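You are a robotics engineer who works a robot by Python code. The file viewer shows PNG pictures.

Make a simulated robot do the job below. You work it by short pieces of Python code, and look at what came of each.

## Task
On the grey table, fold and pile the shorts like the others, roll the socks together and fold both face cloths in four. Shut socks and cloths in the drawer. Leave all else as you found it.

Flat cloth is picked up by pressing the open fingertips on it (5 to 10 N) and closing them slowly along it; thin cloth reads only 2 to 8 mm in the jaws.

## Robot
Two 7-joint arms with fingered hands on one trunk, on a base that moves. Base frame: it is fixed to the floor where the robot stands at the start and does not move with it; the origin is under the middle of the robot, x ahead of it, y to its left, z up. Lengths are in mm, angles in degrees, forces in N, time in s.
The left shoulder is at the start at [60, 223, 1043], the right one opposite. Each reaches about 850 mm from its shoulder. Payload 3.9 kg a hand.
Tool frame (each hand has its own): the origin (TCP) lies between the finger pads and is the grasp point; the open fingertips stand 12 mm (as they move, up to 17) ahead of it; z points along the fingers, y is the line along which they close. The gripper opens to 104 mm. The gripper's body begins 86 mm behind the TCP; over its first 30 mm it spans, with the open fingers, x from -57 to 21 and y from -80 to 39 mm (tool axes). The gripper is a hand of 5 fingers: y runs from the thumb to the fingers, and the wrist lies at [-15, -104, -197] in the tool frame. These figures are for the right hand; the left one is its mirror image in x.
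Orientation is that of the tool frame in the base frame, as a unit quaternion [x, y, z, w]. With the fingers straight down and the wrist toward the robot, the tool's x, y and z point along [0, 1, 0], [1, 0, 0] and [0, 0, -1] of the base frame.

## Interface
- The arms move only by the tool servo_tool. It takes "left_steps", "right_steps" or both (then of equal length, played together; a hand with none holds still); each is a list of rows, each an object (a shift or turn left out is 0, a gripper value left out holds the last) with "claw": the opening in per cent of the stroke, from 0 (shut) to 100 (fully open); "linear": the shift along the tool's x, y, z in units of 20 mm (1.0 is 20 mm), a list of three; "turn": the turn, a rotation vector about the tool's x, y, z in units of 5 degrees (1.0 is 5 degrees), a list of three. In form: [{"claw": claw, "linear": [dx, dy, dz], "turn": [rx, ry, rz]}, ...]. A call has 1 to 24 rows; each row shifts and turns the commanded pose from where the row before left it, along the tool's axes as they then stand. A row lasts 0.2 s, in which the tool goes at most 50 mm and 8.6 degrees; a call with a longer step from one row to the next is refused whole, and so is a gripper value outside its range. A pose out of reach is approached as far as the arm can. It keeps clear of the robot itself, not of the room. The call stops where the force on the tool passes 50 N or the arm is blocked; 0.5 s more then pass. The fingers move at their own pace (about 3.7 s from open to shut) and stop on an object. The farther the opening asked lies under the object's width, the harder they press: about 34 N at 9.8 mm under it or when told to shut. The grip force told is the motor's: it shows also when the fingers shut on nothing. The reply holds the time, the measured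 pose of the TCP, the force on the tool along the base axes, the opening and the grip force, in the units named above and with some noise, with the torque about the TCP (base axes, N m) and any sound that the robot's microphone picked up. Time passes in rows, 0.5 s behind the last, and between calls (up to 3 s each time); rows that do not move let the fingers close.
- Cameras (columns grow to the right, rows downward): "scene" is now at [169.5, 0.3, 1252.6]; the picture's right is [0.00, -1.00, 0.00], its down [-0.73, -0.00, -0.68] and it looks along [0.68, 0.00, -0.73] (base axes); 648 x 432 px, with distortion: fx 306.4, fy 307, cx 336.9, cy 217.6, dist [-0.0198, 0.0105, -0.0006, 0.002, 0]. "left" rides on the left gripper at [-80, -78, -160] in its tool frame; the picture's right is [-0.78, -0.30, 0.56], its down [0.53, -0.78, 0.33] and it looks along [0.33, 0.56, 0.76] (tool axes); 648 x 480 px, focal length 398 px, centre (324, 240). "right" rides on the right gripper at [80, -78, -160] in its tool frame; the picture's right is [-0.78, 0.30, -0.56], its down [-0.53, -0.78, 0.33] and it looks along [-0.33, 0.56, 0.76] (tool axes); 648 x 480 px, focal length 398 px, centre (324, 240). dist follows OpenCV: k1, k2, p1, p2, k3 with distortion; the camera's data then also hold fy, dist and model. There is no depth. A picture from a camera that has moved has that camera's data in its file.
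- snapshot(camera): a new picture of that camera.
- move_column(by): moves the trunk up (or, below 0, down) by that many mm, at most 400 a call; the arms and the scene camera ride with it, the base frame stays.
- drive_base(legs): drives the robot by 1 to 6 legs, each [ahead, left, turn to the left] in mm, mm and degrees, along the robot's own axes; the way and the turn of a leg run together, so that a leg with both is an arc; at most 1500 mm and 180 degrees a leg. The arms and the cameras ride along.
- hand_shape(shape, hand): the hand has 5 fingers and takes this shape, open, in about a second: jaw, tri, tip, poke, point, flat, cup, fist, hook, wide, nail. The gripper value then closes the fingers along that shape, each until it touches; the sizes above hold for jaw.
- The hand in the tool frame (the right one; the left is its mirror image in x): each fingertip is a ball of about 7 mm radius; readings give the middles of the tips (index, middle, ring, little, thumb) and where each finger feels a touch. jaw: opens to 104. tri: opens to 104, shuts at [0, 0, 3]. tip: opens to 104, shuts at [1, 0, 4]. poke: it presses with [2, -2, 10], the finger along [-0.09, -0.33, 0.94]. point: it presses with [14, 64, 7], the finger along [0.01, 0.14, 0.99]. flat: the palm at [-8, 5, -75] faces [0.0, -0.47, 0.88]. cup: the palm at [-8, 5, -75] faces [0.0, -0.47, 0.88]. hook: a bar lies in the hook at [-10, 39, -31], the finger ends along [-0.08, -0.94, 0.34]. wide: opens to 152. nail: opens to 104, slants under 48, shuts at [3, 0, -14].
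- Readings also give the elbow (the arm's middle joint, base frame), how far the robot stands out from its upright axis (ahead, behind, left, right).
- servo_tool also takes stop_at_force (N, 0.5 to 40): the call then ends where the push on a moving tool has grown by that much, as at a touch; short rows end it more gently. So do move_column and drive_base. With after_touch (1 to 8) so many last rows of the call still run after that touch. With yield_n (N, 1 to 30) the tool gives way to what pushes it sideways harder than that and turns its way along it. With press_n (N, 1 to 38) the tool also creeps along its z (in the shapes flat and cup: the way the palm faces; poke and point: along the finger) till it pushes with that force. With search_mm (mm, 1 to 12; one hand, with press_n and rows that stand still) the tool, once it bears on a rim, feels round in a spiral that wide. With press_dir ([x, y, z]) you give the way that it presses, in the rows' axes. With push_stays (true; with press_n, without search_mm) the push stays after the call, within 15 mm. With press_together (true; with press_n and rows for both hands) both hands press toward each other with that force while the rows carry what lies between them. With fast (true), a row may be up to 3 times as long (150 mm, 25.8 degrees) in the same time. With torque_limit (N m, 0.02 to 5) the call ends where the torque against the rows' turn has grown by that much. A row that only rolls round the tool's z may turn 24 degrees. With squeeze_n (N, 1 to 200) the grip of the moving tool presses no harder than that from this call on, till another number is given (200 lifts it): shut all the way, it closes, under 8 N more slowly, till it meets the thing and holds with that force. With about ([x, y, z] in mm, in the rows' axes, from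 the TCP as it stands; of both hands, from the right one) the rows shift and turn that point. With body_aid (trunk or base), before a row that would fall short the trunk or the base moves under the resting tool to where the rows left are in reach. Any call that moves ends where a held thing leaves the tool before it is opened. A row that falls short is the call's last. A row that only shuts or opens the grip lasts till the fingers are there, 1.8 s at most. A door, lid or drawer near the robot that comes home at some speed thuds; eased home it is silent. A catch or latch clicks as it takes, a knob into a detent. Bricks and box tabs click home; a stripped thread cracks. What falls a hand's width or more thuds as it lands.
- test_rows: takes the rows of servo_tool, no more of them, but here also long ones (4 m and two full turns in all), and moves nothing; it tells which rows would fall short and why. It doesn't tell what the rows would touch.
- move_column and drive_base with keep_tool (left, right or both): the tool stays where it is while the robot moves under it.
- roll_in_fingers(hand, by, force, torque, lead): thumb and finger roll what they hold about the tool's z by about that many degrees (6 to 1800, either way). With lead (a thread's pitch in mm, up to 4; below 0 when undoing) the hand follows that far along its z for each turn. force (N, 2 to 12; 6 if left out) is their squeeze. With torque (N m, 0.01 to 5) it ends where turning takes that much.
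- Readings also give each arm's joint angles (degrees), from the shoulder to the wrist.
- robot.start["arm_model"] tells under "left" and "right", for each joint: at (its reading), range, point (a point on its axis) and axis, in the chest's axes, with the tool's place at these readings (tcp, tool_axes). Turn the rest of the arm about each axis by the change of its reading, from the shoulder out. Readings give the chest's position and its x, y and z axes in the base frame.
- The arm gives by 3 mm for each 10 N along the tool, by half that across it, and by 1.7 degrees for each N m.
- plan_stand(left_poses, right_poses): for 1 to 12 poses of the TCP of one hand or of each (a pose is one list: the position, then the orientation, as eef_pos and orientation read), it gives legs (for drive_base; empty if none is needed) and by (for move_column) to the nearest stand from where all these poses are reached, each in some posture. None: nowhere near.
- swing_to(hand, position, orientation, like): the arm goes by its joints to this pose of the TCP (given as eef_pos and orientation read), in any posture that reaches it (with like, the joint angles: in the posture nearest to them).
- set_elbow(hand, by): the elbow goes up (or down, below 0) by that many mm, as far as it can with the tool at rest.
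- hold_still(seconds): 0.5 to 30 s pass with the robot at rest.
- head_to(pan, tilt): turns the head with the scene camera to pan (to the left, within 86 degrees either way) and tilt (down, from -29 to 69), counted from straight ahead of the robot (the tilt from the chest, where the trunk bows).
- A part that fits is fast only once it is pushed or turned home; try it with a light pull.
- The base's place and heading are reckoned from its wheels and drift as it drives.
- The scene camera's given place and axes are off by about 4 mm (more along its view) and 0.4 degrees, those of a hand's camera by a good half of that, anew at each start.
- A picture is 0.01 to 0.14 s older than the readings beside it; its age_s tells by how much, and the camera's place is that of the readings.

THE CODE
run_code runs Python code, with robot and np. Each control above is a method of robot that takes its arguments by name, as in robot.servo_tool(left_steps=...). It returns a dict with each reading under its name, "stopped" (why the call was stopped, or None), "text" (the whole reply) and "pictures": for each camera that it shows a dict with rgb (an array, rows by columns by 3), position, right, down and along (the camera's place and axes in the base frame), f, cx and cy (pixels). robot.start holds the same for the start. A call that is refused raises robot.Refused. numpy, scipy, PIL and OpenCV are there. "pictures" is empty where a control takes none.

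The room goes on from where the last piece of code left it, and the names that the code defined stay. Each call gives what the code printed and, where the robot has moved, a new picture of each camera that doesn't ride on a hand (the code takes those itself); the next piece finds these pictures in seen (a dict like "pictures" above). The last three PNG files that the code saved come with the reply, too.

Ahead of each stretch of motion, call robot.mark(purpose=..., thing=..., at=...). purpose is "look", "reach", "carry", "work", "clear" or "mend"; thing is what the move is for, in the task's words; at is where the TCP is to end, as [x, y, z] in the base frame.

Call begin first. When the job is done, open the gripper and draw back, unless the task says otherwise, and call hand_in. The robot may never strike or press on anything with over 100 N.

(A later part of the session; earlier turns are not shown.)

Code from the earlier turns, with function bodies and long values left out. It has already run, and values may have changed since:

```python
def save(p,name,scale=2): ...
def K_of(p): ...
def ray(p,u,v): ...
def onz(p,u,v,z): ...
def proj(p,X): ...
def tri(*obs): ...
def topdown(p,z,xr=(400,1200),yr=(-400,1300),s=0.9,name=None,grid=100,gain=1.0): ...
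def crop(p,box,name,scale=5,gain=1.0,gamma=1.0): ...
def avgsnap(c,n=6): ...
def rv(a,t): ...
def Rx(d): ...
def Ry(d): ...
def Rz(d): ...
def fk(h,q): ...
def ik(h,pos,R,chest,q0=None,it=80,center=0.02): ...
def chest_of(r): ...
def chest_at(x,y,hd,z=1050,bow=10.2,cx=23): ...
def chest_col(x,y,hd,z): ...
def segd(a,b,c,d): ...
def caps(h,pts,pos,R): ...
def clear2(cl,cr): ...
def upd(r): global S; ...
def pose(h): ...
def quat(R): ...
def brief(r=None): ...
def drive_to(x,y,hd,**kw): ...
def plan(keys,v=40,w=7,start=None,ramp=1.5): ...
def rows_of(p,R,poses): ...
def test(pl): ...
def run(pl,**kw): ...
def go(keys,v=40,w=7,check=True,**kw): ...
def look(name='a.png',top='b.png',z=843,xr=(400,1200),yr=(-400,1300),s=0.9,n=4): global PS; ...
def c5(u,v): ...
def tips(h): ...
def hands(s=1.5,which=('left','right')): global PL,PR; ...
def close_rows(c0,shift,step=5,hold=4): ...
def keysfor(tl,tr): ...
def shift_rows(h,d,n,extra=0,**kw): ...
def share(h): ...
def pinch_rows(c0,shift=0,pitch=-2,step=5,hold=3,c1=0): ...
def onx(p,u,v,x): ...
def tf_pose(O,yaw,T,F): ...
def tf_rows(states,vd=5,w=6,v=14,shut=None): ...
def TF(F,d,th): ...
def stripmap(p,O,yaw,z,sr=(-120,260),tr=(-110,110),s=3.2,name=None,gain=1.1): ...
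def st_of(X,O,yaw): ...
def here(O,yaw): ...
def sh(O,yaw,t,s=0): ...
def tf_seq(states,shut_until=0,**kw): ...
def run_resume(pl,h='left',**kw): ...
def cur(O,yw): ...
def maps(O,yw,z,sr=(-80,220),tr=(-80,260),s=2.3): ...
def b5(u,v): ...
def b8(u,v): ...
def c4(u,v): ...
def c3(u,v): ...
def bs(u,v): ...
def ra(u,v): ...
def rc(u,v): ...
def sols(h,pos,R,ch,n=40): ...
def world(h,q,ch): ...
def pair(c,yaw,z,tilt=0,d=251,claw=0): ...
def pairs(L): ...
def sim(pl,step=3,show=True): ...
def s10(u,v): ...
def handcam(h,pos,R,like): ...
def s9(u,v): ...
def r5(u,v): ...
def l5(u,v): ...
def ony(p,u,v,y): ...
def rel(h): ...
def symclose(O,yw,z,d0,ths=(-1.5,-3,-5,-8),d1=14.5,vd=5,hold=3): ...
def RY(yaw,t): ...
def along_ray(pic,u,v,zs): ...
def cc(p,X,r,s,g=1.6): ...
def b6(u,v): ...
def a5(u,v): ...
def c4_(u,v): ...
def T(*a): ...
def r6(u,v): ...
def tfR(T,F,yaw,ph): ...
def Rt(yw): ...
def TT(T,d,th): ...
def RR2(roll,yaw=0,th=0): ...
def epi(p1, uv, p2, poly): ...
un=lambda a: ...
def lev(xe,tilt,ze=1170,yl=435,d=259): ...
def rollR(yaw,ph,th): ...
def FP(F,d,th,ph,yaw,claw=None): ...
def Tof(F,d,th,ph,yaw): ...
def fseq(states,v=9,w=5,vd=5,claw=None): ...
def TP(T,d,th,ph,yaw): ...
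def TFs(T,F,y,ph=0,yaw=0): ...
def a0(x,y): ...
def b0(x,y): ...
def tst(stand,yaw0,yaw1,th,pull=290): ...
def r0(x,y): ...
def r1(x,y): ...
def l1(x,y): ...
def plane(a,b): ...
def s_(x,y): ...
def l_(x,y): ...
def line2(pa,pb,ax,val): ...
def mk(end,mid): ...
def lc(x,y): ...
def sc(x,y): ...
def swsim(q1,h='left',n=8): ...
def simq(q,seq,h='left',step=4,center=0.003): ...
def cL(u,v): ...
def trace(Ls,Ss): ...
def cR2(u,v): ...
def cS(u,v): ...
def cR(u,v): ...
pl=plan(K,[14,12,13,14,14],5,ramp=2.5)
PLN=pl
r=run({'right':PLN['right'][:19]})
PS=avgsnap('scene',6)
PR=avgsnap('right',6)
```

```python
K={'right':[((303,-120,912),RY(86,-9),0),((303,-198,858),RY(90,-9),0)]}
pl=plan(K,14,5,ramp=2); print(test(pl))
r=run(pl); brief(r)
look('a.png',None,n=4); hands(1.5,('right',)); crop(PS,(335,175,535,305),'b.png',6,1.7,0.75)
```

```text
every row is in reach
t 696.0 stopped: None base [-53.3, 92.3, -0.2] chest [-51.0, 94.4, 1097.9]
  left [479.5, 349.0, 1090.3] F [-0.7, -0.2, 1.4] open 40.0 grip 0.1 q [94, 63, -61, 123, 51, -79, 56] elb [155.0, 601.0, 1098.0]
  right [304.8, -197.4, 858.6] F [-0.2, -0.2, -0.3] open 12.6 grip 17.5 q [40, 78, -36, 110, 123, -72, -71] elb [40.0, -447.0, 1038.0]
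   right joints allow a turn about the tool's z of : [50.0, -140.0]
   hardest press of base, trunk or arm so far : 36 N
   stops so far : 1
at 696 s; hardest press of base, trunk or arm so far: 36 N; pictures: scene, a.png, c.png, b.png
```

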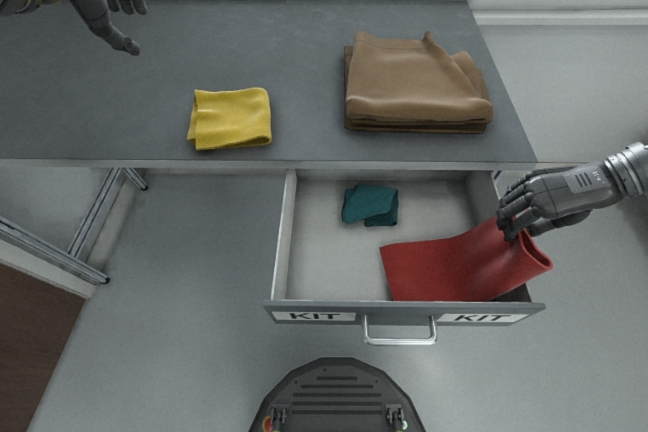

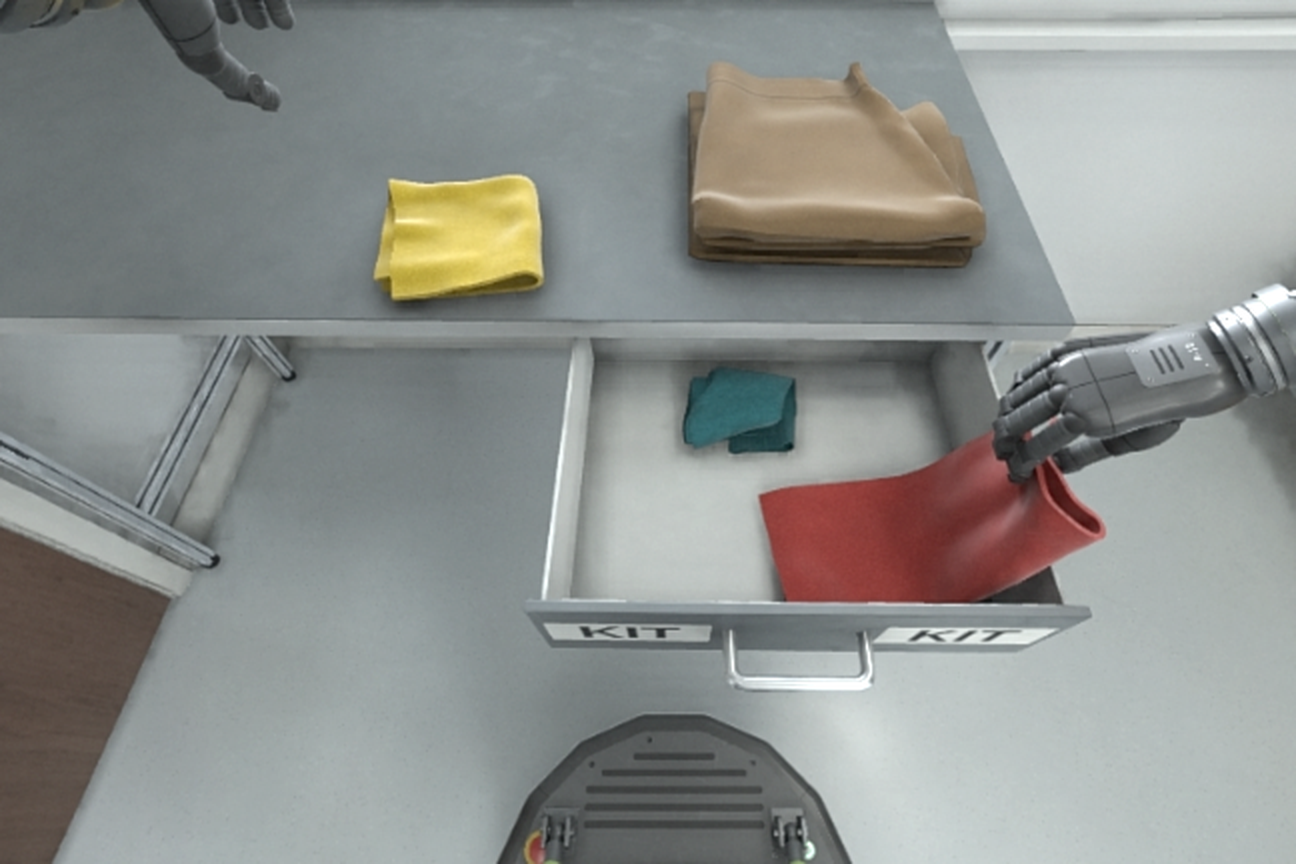

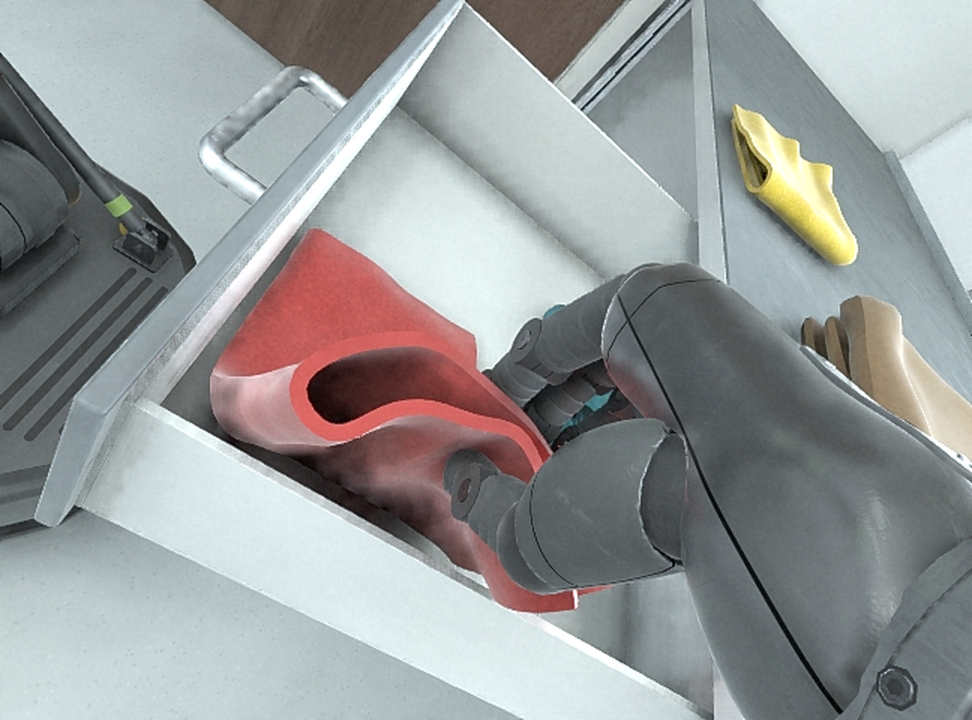

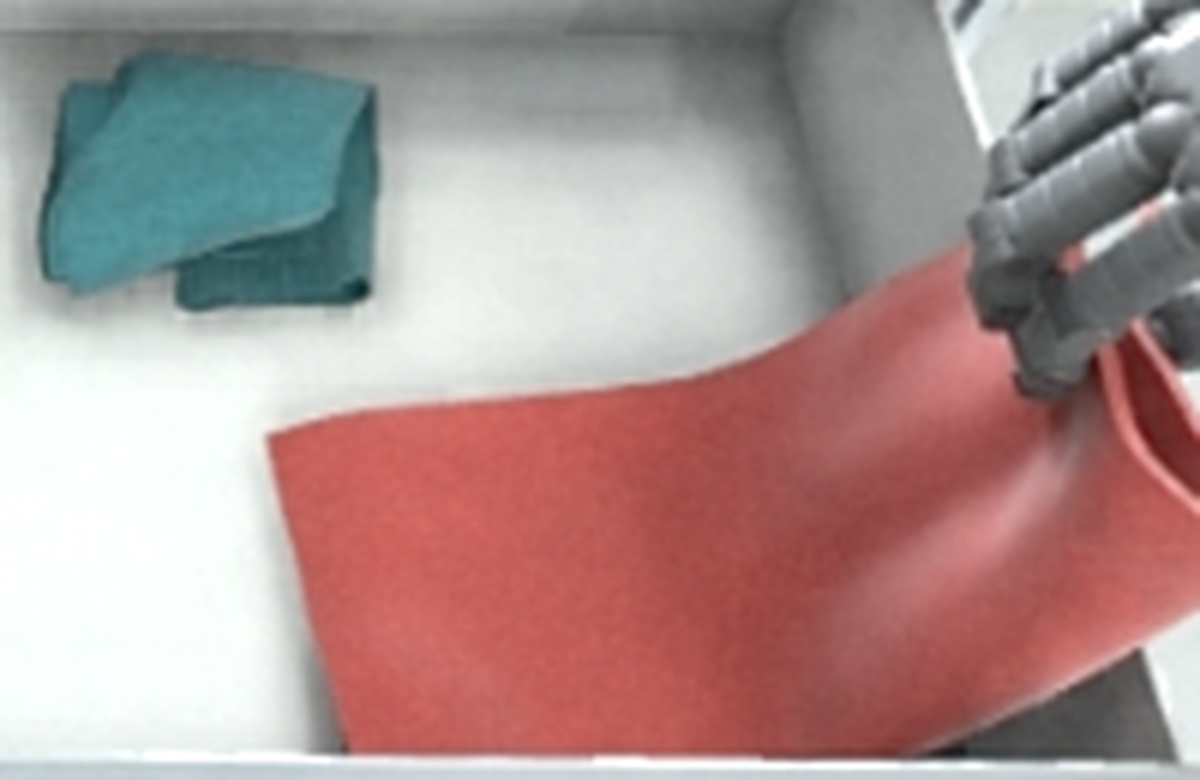

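```python
PR=avgsnap('right',4)
def cS(u,v): return (PS,335+u/6,175+v/6)
for a in [(268,437),(300,590),(348,750),(360,412),(520,398),(690,378)]: print(a,onz(*cS(*a),724).round())
for a in [(313,228),(345,245),(385,275),(430,310),(475,338),(270,285),(235,335)]: print(a,onz(PR,a[0]/1.5,a[1]/1.5,724).round(),onz(PR,a[0]/1.5,a[1]/1.5,735).round())
print(tri(cS(268,437),(PR,475/1.5,338/1.5)))
print('apex',tri((PS,1104/2,533/2),(PR,293/1.5,405/1.5)))
print('cornerA',tri((PS,1058/2,418/2),(PR,575/1.5,598/1.5)))
print(tips('right'))
topdown(PS,724,(180,520),(-240,220),3,name='a.png',gain=1.4,grid=50)
topdown(PR,724,(180,520),(-240,220),3,name='b.png',gain=1.0,grid=50)
crop(PR,(120,130,440,430),'c.png',4,1.0,1.1)
```

```text
(268, 437) [341.   5. 724.]
(300, 590) [286.  -1. 724.]
(348, 750) [234. -11. 724.]
(360, 412) [351. -27. 724.]
(520, 398) [356. -82. 724.]
(690, 378) [ 363. -143.  724.]
(313, 228) [220.  -9. 724.] [220. -20. 735.]
(345, 245) [242.  -5. 724.] [241. -16. 735.]
(385, 275) [274.  -6. 724.] [272. -17. 735.]
(430, 310) [312.  -9. 724.] [309. -20. 735.]
(475, 338) [351.  -6. 724.] [346. -17. 735.]
(270, 285) [219. -67. 724.] [219. -76. 735.]
(235, 335) [ 219. -109.  724.] [ 219. -116.  735.]
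(array([351. ,   3.6, 713.3]), [4.0, 4.0])
apex (array([ 240.2, -219.8,  873.1]), [2.6, 2.6])
cornerA (array([ 342.7, -224.4,  867.6]), [1.6, 1.6])
[[ 297.  -181.3  857.2]
 [ 315.4 -184.4  858.2]
 [ 331.  -187.1  860.3]
 [ 348.  -188.   871.4]
 [ 301.4 -198.5  859.5]]
at 696 s; hardest press of base, trunk or arm so far: 36 N; pictures: a.png, b.png, c.png
```

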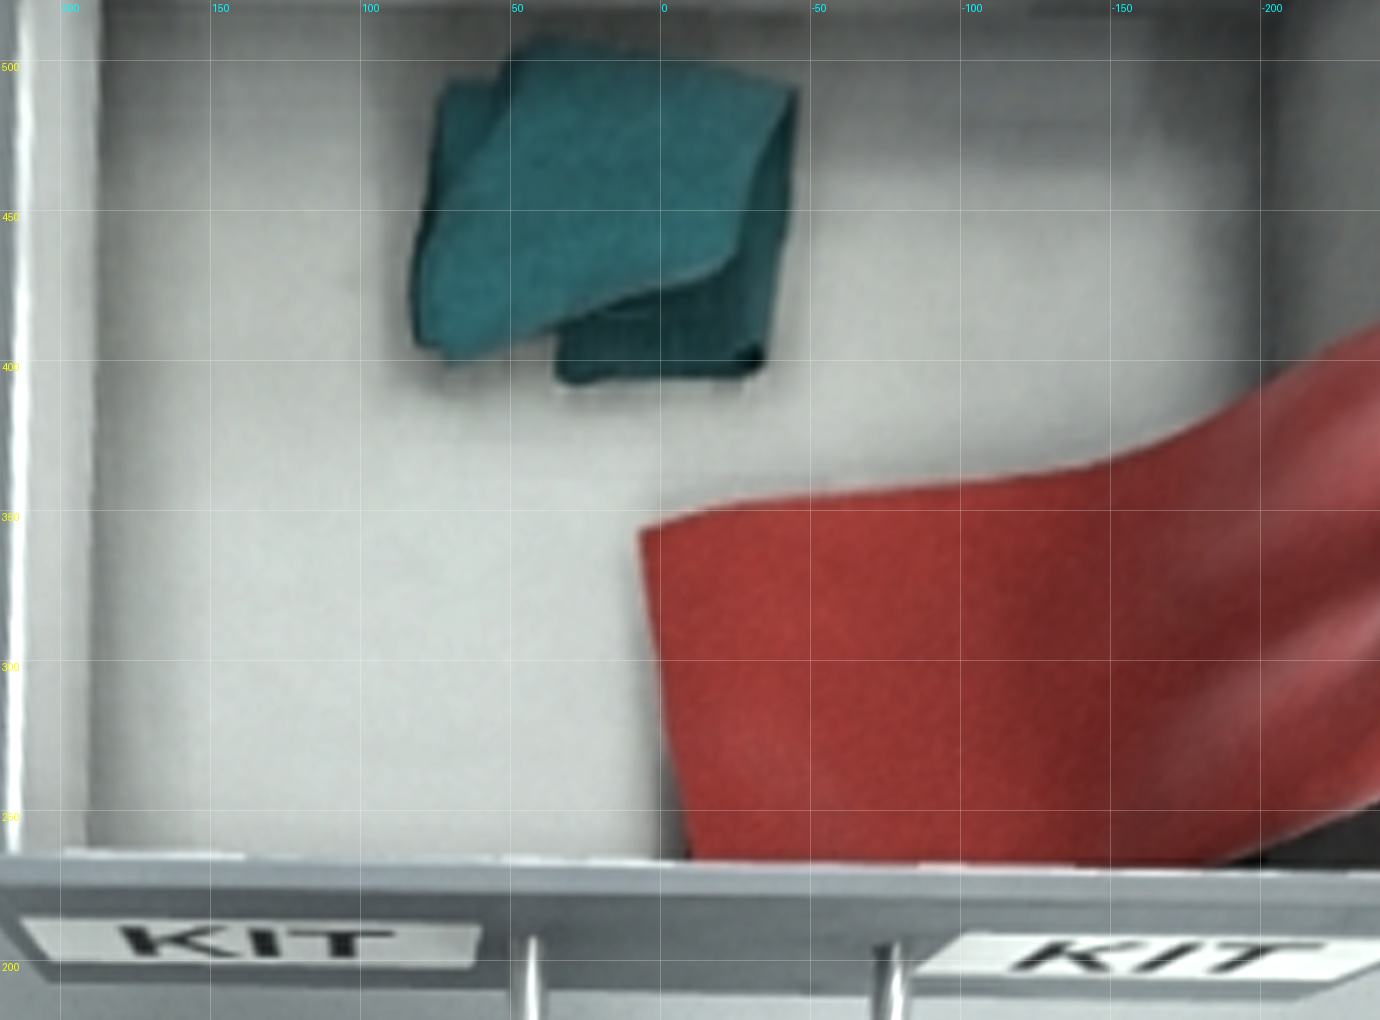

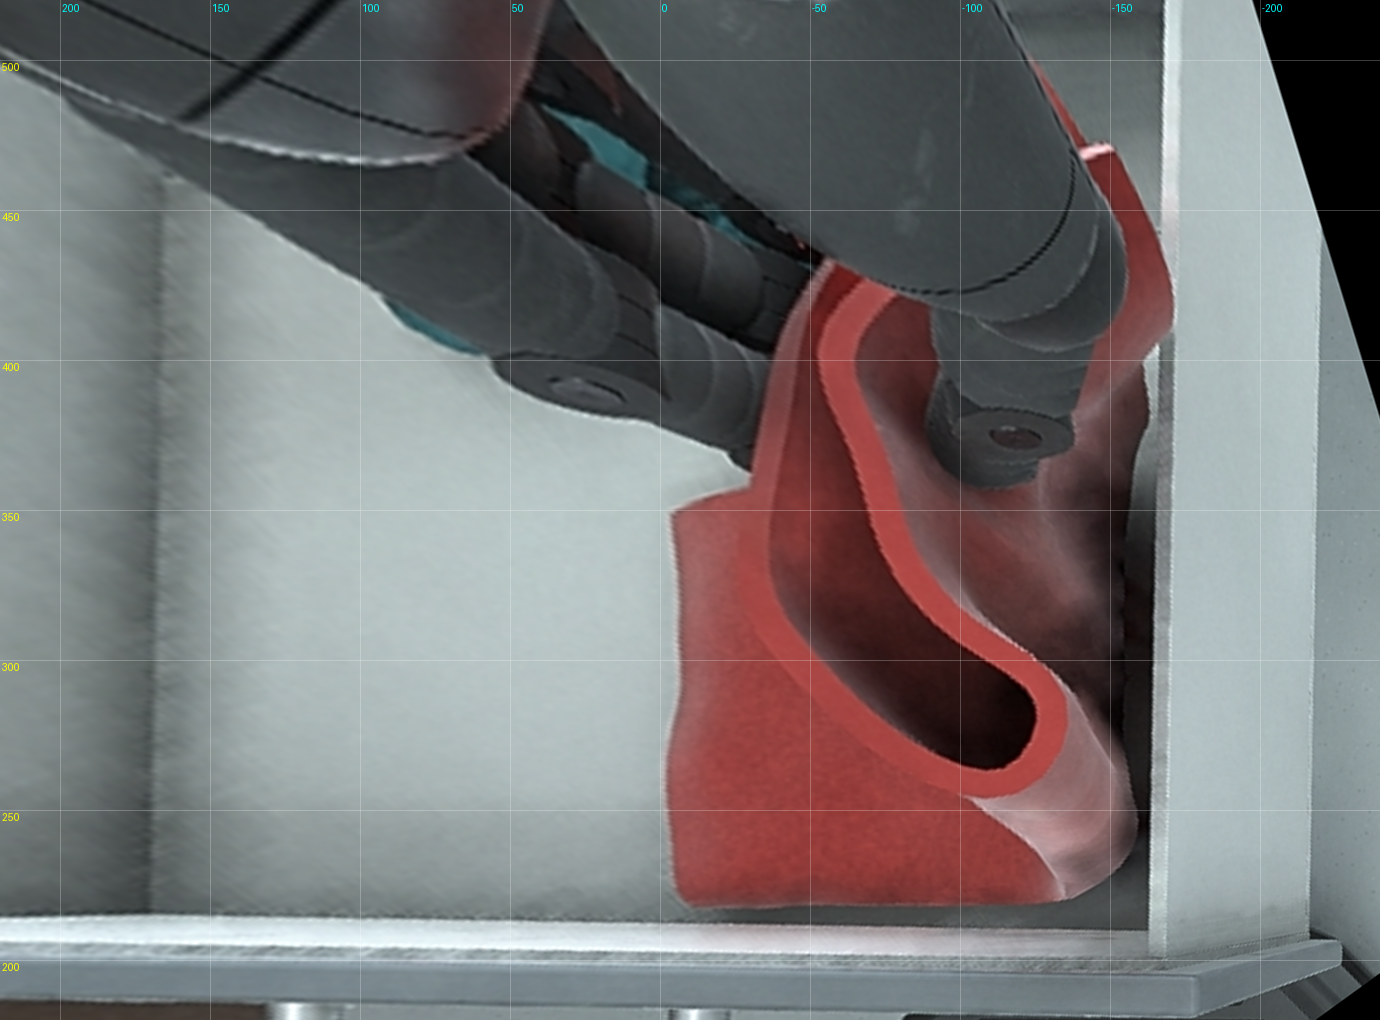

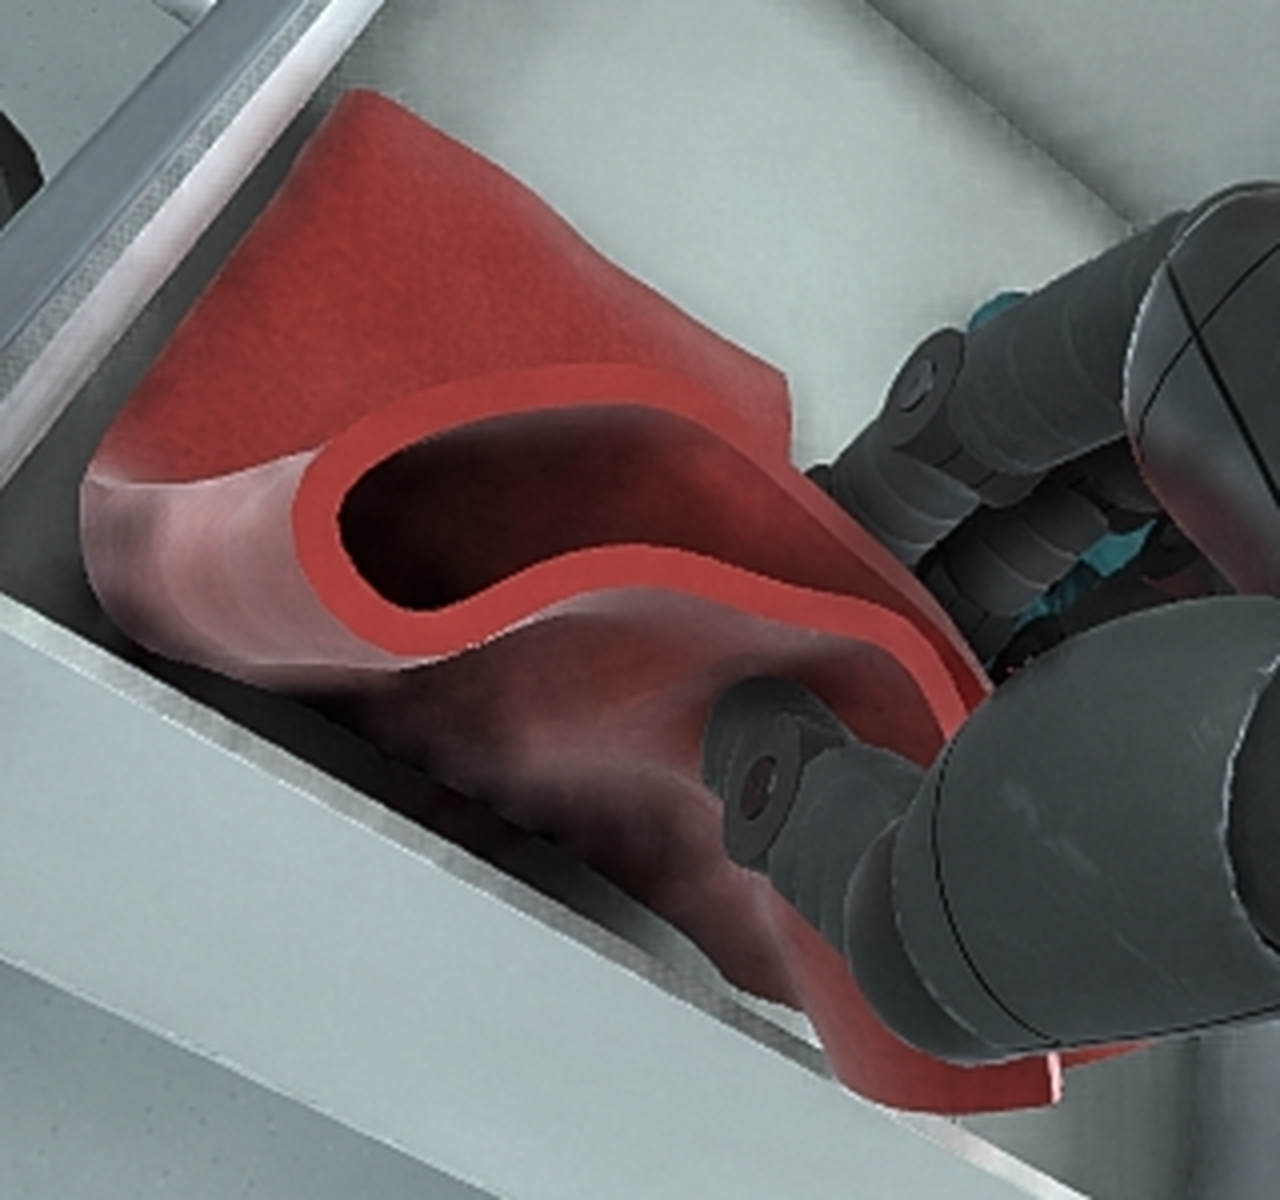

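```python
K={'right':[((302,-150,850),RY(91,3),0),((299,-100,826),RY(92,18),0),((297,-60,788),RY(92,32),0),((296,-36,752),RY(92,41),0)]}
pl=plan(K,[12,13,12,9],4,ramp=2); print(len(pl['right']),test(pl)); sim(pl,6)
robot.mark(purpose='work',thing='red face cloth: second fold, in the drawer',at=[296,-36,752])
r=run(pl); brief(r)
look('a.png',None,n=4); hands(1.5,('right',)); crop(PS,(335,175,535,305),'b.png',6,1.7,0.75)
```

```text
20 every row is in reach
0 r e0 q[40, 77, -37, 110, 121, -73, -69] elb[43, -447, 1034] wr[321, -326, 1039] gap 330
6 r e0 q[54, 62, -47, 122, 94, -82, -40] elb[115, -413, 992] wr[317, -197, 1053] gap 330
12 r e0 q[66, 44, -69, 122, 74, -92, -20] elb[202, -344, 974] wr[312, -66, 1021] gap 294
18 r e0 q[73, 32, -87, 115, 67, -93, -10] elb[251, -285, 979] wr[309, 12, 972] gap 259
19 r e0 q[74, 31, -88, 114, 68, -93, -9] elb[254, -282, 983] wr[309, 15, 969] gap 258
t 701.0 stopped: None base [-53.3, 92.3, -0.2] chest [-50.4, 95.9, 1098.0]
  left [479.8, 350.5, 1089.7] F [-0.9, -0.1, 1.3] open 40.0 grip 0.1 q [94, 63, -61, 123, 51, -79, 56] elb [154.0, 601.0, 1098.0]
  right [296.2, -35.9, 752.1] F [0.1, 0.1, -0.4] open 10.1 grip 17.9 q [64, 31, -78, 115, 62, -101, -12] elb [235.0, -280.0, 943.0]
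   right joints allow a turn about the tool's z of : [160.0, -180.0]
   hardest press of base, trunk or arm so far : 36 N
   stops so far : 1
at 701 s; hardest press of base, trunk or arm so far: 36 N; pictures: scene, a.png, c.png, b.png
```

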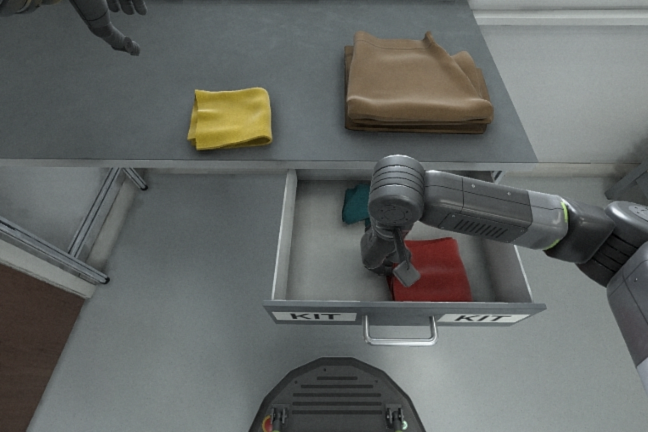

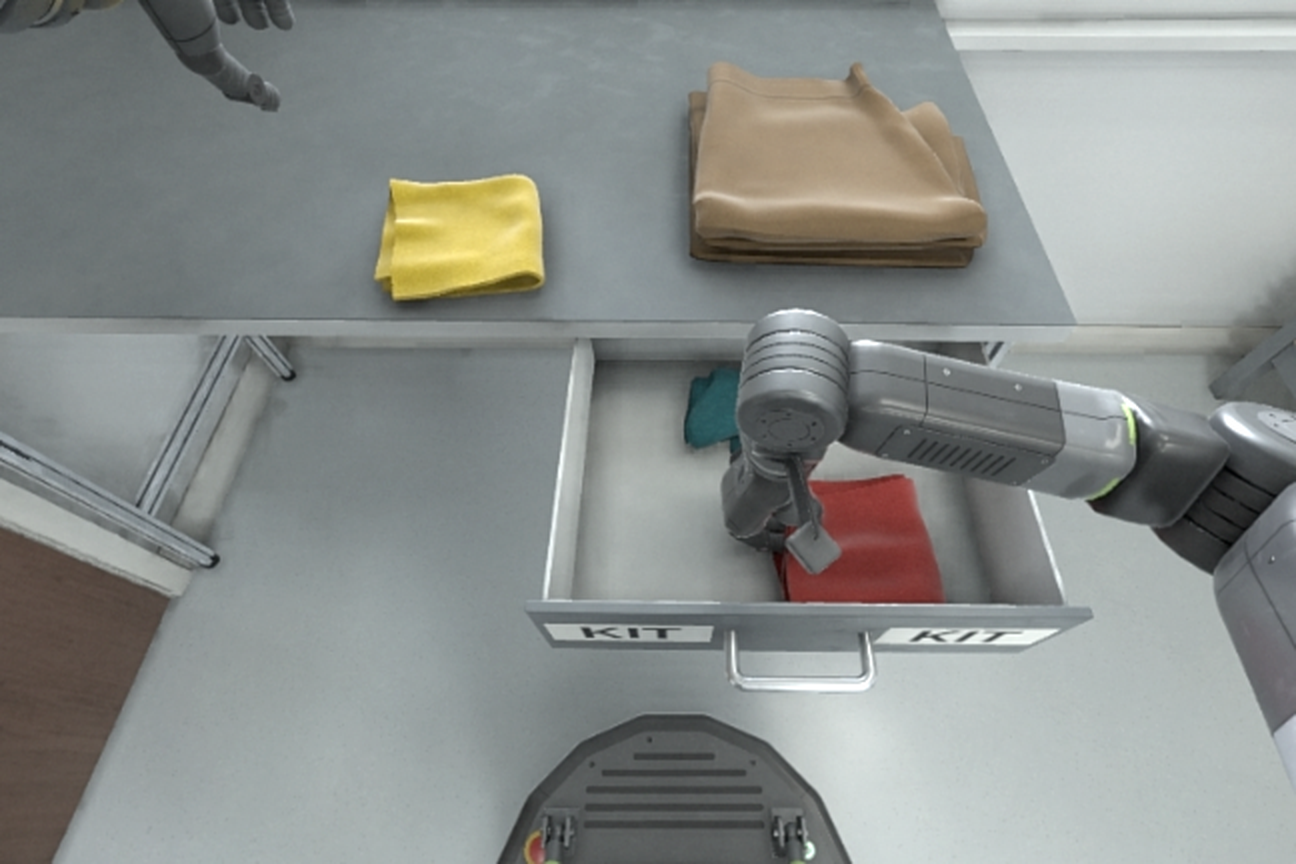

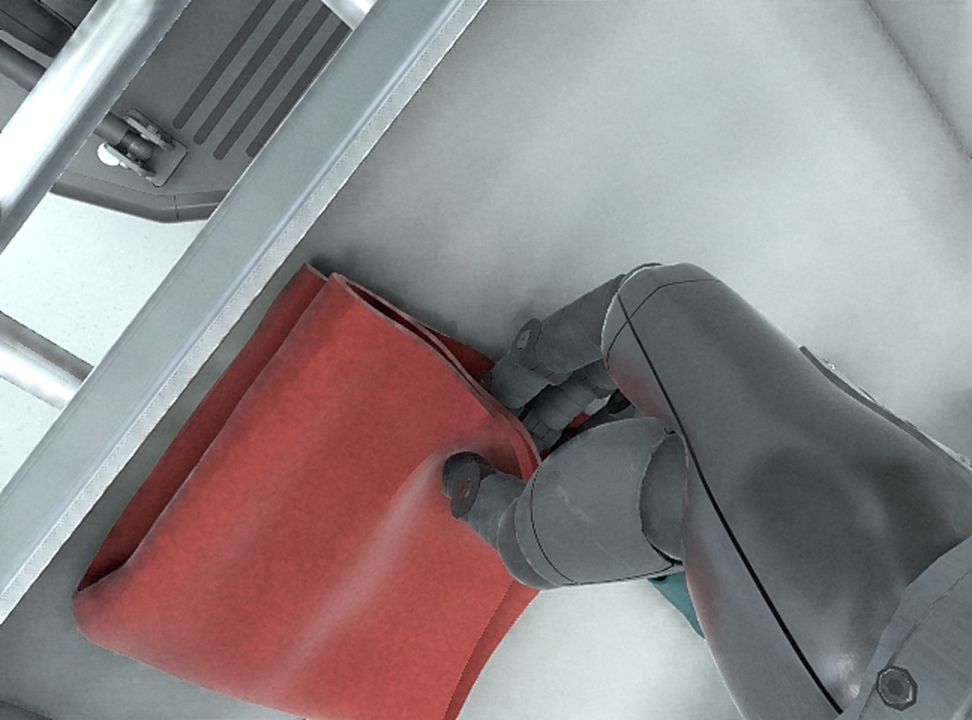

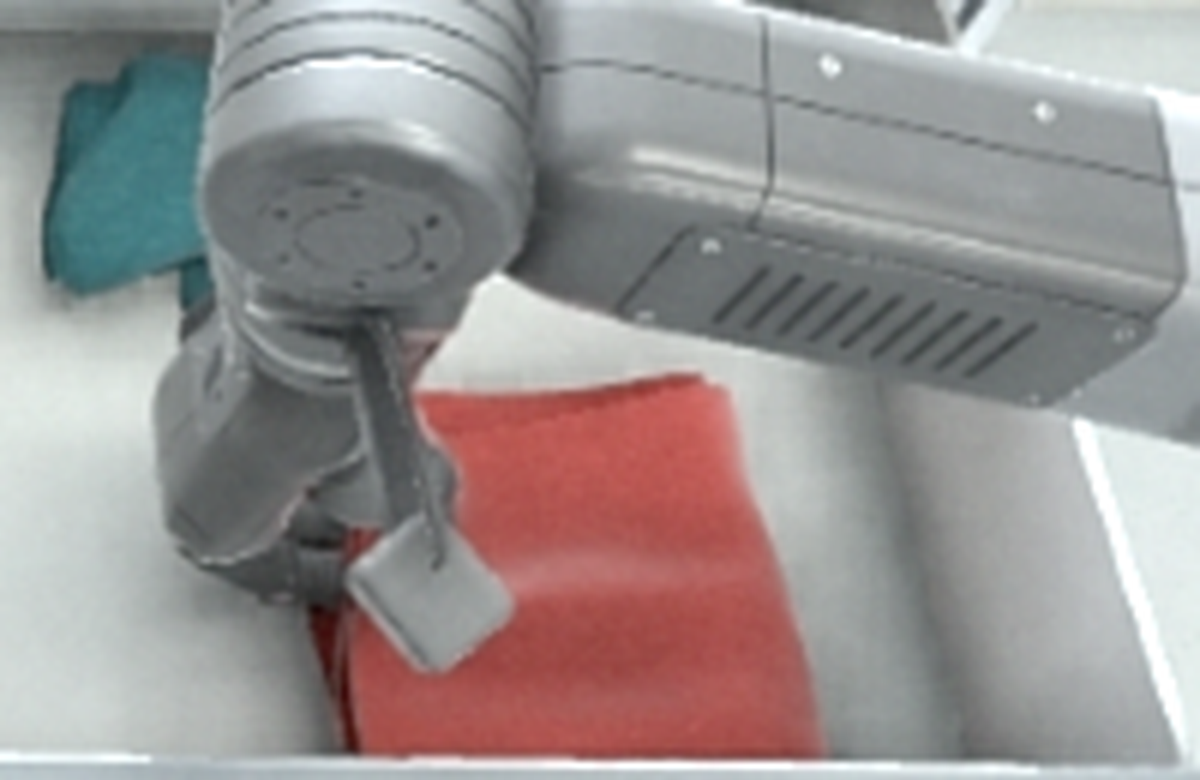

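```python
print(tips('right'))
def RF(F,d,th,yaw=92,claw=None):
    R=RY(yaw,th);return (np.array(F,float)-R[:,1]*d/2-R[:,2]*3.5,R,float(np.clip((d-14.5)/1.04,0,100)) if claw is None else claw)
def lin(states,ns):
    out=[]
    for (a,b),n in zip(zip(states[:-1],states[1:]),ns):
        A=np.r_[a[0],a[1:]].astype(float);B=np.r_[b[0],b[1:]].astype(float)
        for k in range(1,n+1):
            c=A+(B-A)*k/n;out.append(RF(c[:3],c[3],c[4]))
    return out
pR,RR=pose('right');F0=pR+RR[:,1]*12+RR[:,2]*3.5;print(F0)
sq=lin([(F0,24,41),((293,-27,737),24,41)],[2]); sq=[(p,R,0) for p,R,c in sq]
sq+=lin([((293,-27,737),26,41),((293,-11,736),39,31),((293,8,737),52,24),((296,30,750),58,18)],[4,3,3])
for p,R,c in sq: print(p.round(),round(c),(p-R[:,1]*(14.5+1.04*c)/2+R[:,2]*3).round())
pl2=plan({'right':[((303,0,820),RY(92,12),41),((320,-110,890),RY(88,0),41),((340,-240,915),RY(80,-10),41)]},[22,30,30],6,start={'right':sq[-1][:2]},ramp=1.5)
pl={'right':sq+pl2['right']};print(len(pl['right']),test(pl));sim(pl,5)
```

```text
[[289.5 -28.9 739.8]
 [306.5 -27.1 742.6]
 [322.9 -28.1 746.2]
 [338.5 -18.1 755.1]
 [292.5 -37.2 752.7]]
[296.02817989 -29.0970195  741.61477544]
[295. -35. 750.] 0 [295. -42. 752.]
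[293. -34. 748.] 0 [293. -41. 750.]
[293. -32. 749.] 14 [294. -46. 755.]
[293. -30. 749.] 17 [294. -45. 756.]
[293. -28. 749.] 20 [294. -45. 756.]
[294. -26. 749.] 24 [294. -44. 757.]
[294. -22. 750.] 28 [294. -42. 758.]
[294. -18. 750.] 32 [294. -41. 758.]
[294. -14. 751.] 36 [295. -39. 759.]
[295.  -8. 755.] 38 [296. -35. 762.]
[296.  -2. 759.] 40 [297. -30. 765.]
[297.   4. 762.] 42 [298. -25. 768.]
25 every row is in reach
0 r e0 q[66, 30, -80, 115, 63, -99, -12] elb[239, -278, 949] wr[308, 16, 967] gap 261
5 r e0 q[69, 36, -82, 117, 68, -86, -13] elb[231, -306, 968] wr[308, -13, 972] gap 280
10 r e0 q[68, 39, -80, 118, 72, -77, -16] elb[221, -322, 972] wr[312, -32, 980] gap 290
15 r e0 q[73, 47, -71, 122, 87, -73, -21] elb[205, -356, 1006] wr[322, -80, 1049] gap 295
20 r e0 q[69, 73, -59, 116, 114, -70, -49] elb[90, -436, 1052] wr[331, -257, 1092] gap 330
24 r e0 q[64, 83, -55, 103, 130, -73, -68] elb[38, -451, 1074] wr[331, -378, 1091] gap 330
at 701 s; hardest press of base, trunk or arm so far: 36 N; pictures: scene
```

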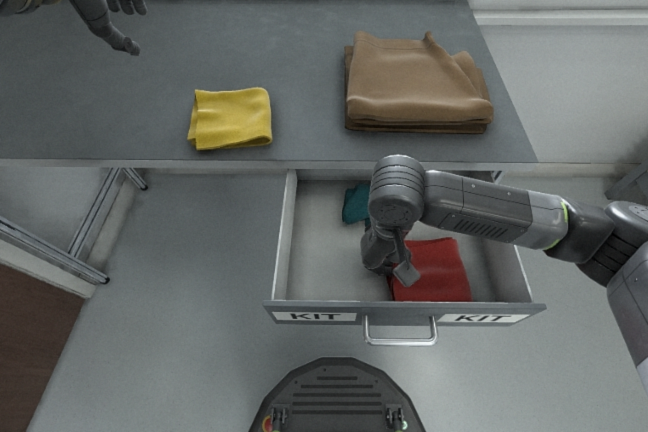

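```python
robot.mark(purpose='clear',thing='red face cloth',at=[340,-240,915])
PLN=pl
r=run({'right':PLN['right'][:15]}); brief(r)
hands(1.5,('right',))
```

```text
t 704.6 stopped: None base [-53.3, 92.3, -0.2] chest [-50.4, 95.6, 1098.0]
  left [480.1, 350.3, 1089.6] F [-1.0, -0.1, 1.1] open 40.0 grip 0.0 q [94, 63, -61, 123, 51, -79, 56] elb [155.0, 601.0, 1098.0]
  right [301.9, 1.0, 813.1] F [0.0, -0.4, -0.4] open 42.5 grip 0.1 q [62, 40, -62, 121, 78, -84, -20] elb [206.0, -326.0, 951.0]
   right joints allow a turn about the tool's z of : [80.0, -180.0]
   hardest press of base, trunk or arm so far : 36 N
   stops so far : 1
at 705 s; hardest press of base, trunk or arm so far: 36 N; pictures: scene, c.png
```

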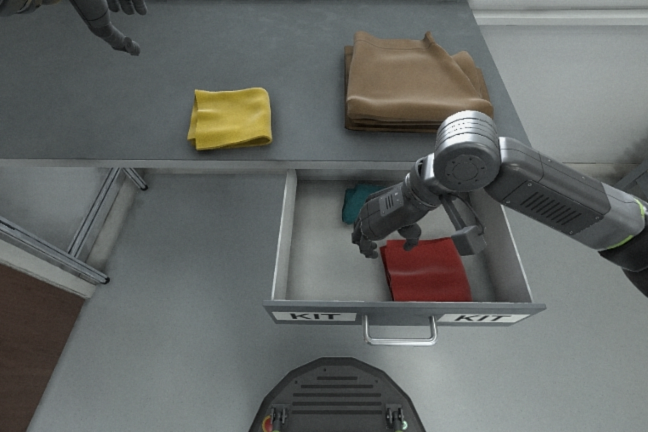

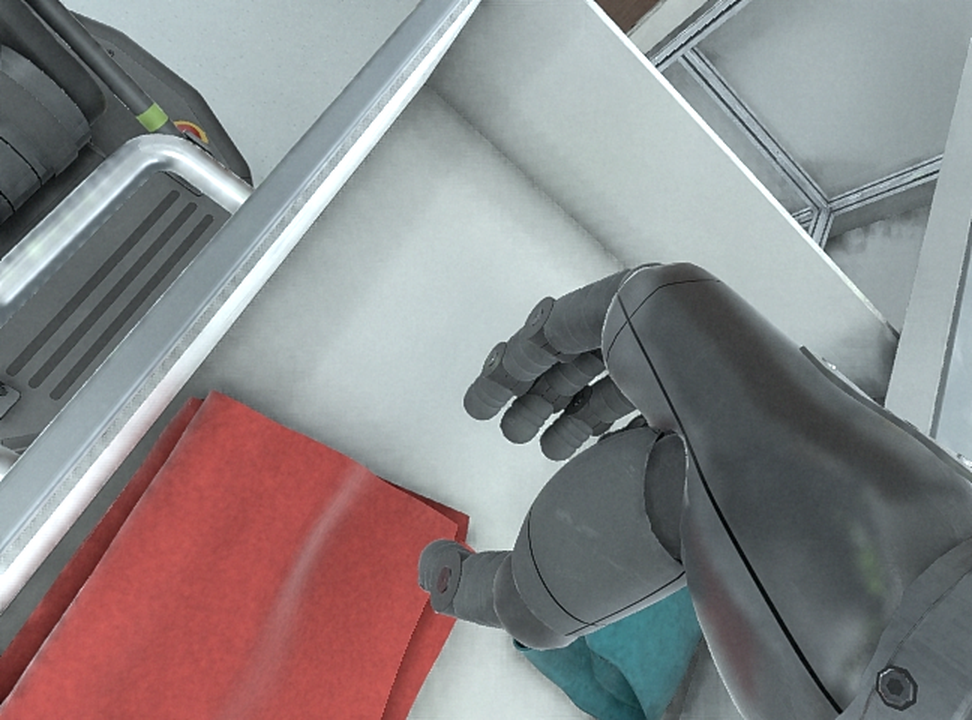

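```python
PS=avgsnap('scene',8);PL=avgsnap('left',4)
topdown(PS,860,(440,700),(180,440),4,name='a.png',gain=1.3,grid=50)
topdown(PL,860,(440,700),(180,440),4,name='b.png',gain=1.2,grid=50)
crop(PS,(175,75,290,165),'c.png',10,1.3,0.9)
```

```text
at 705 s; hardest press of base, trunk or arm so far: 36 N; pictures: a.png, b.png, c.png
```

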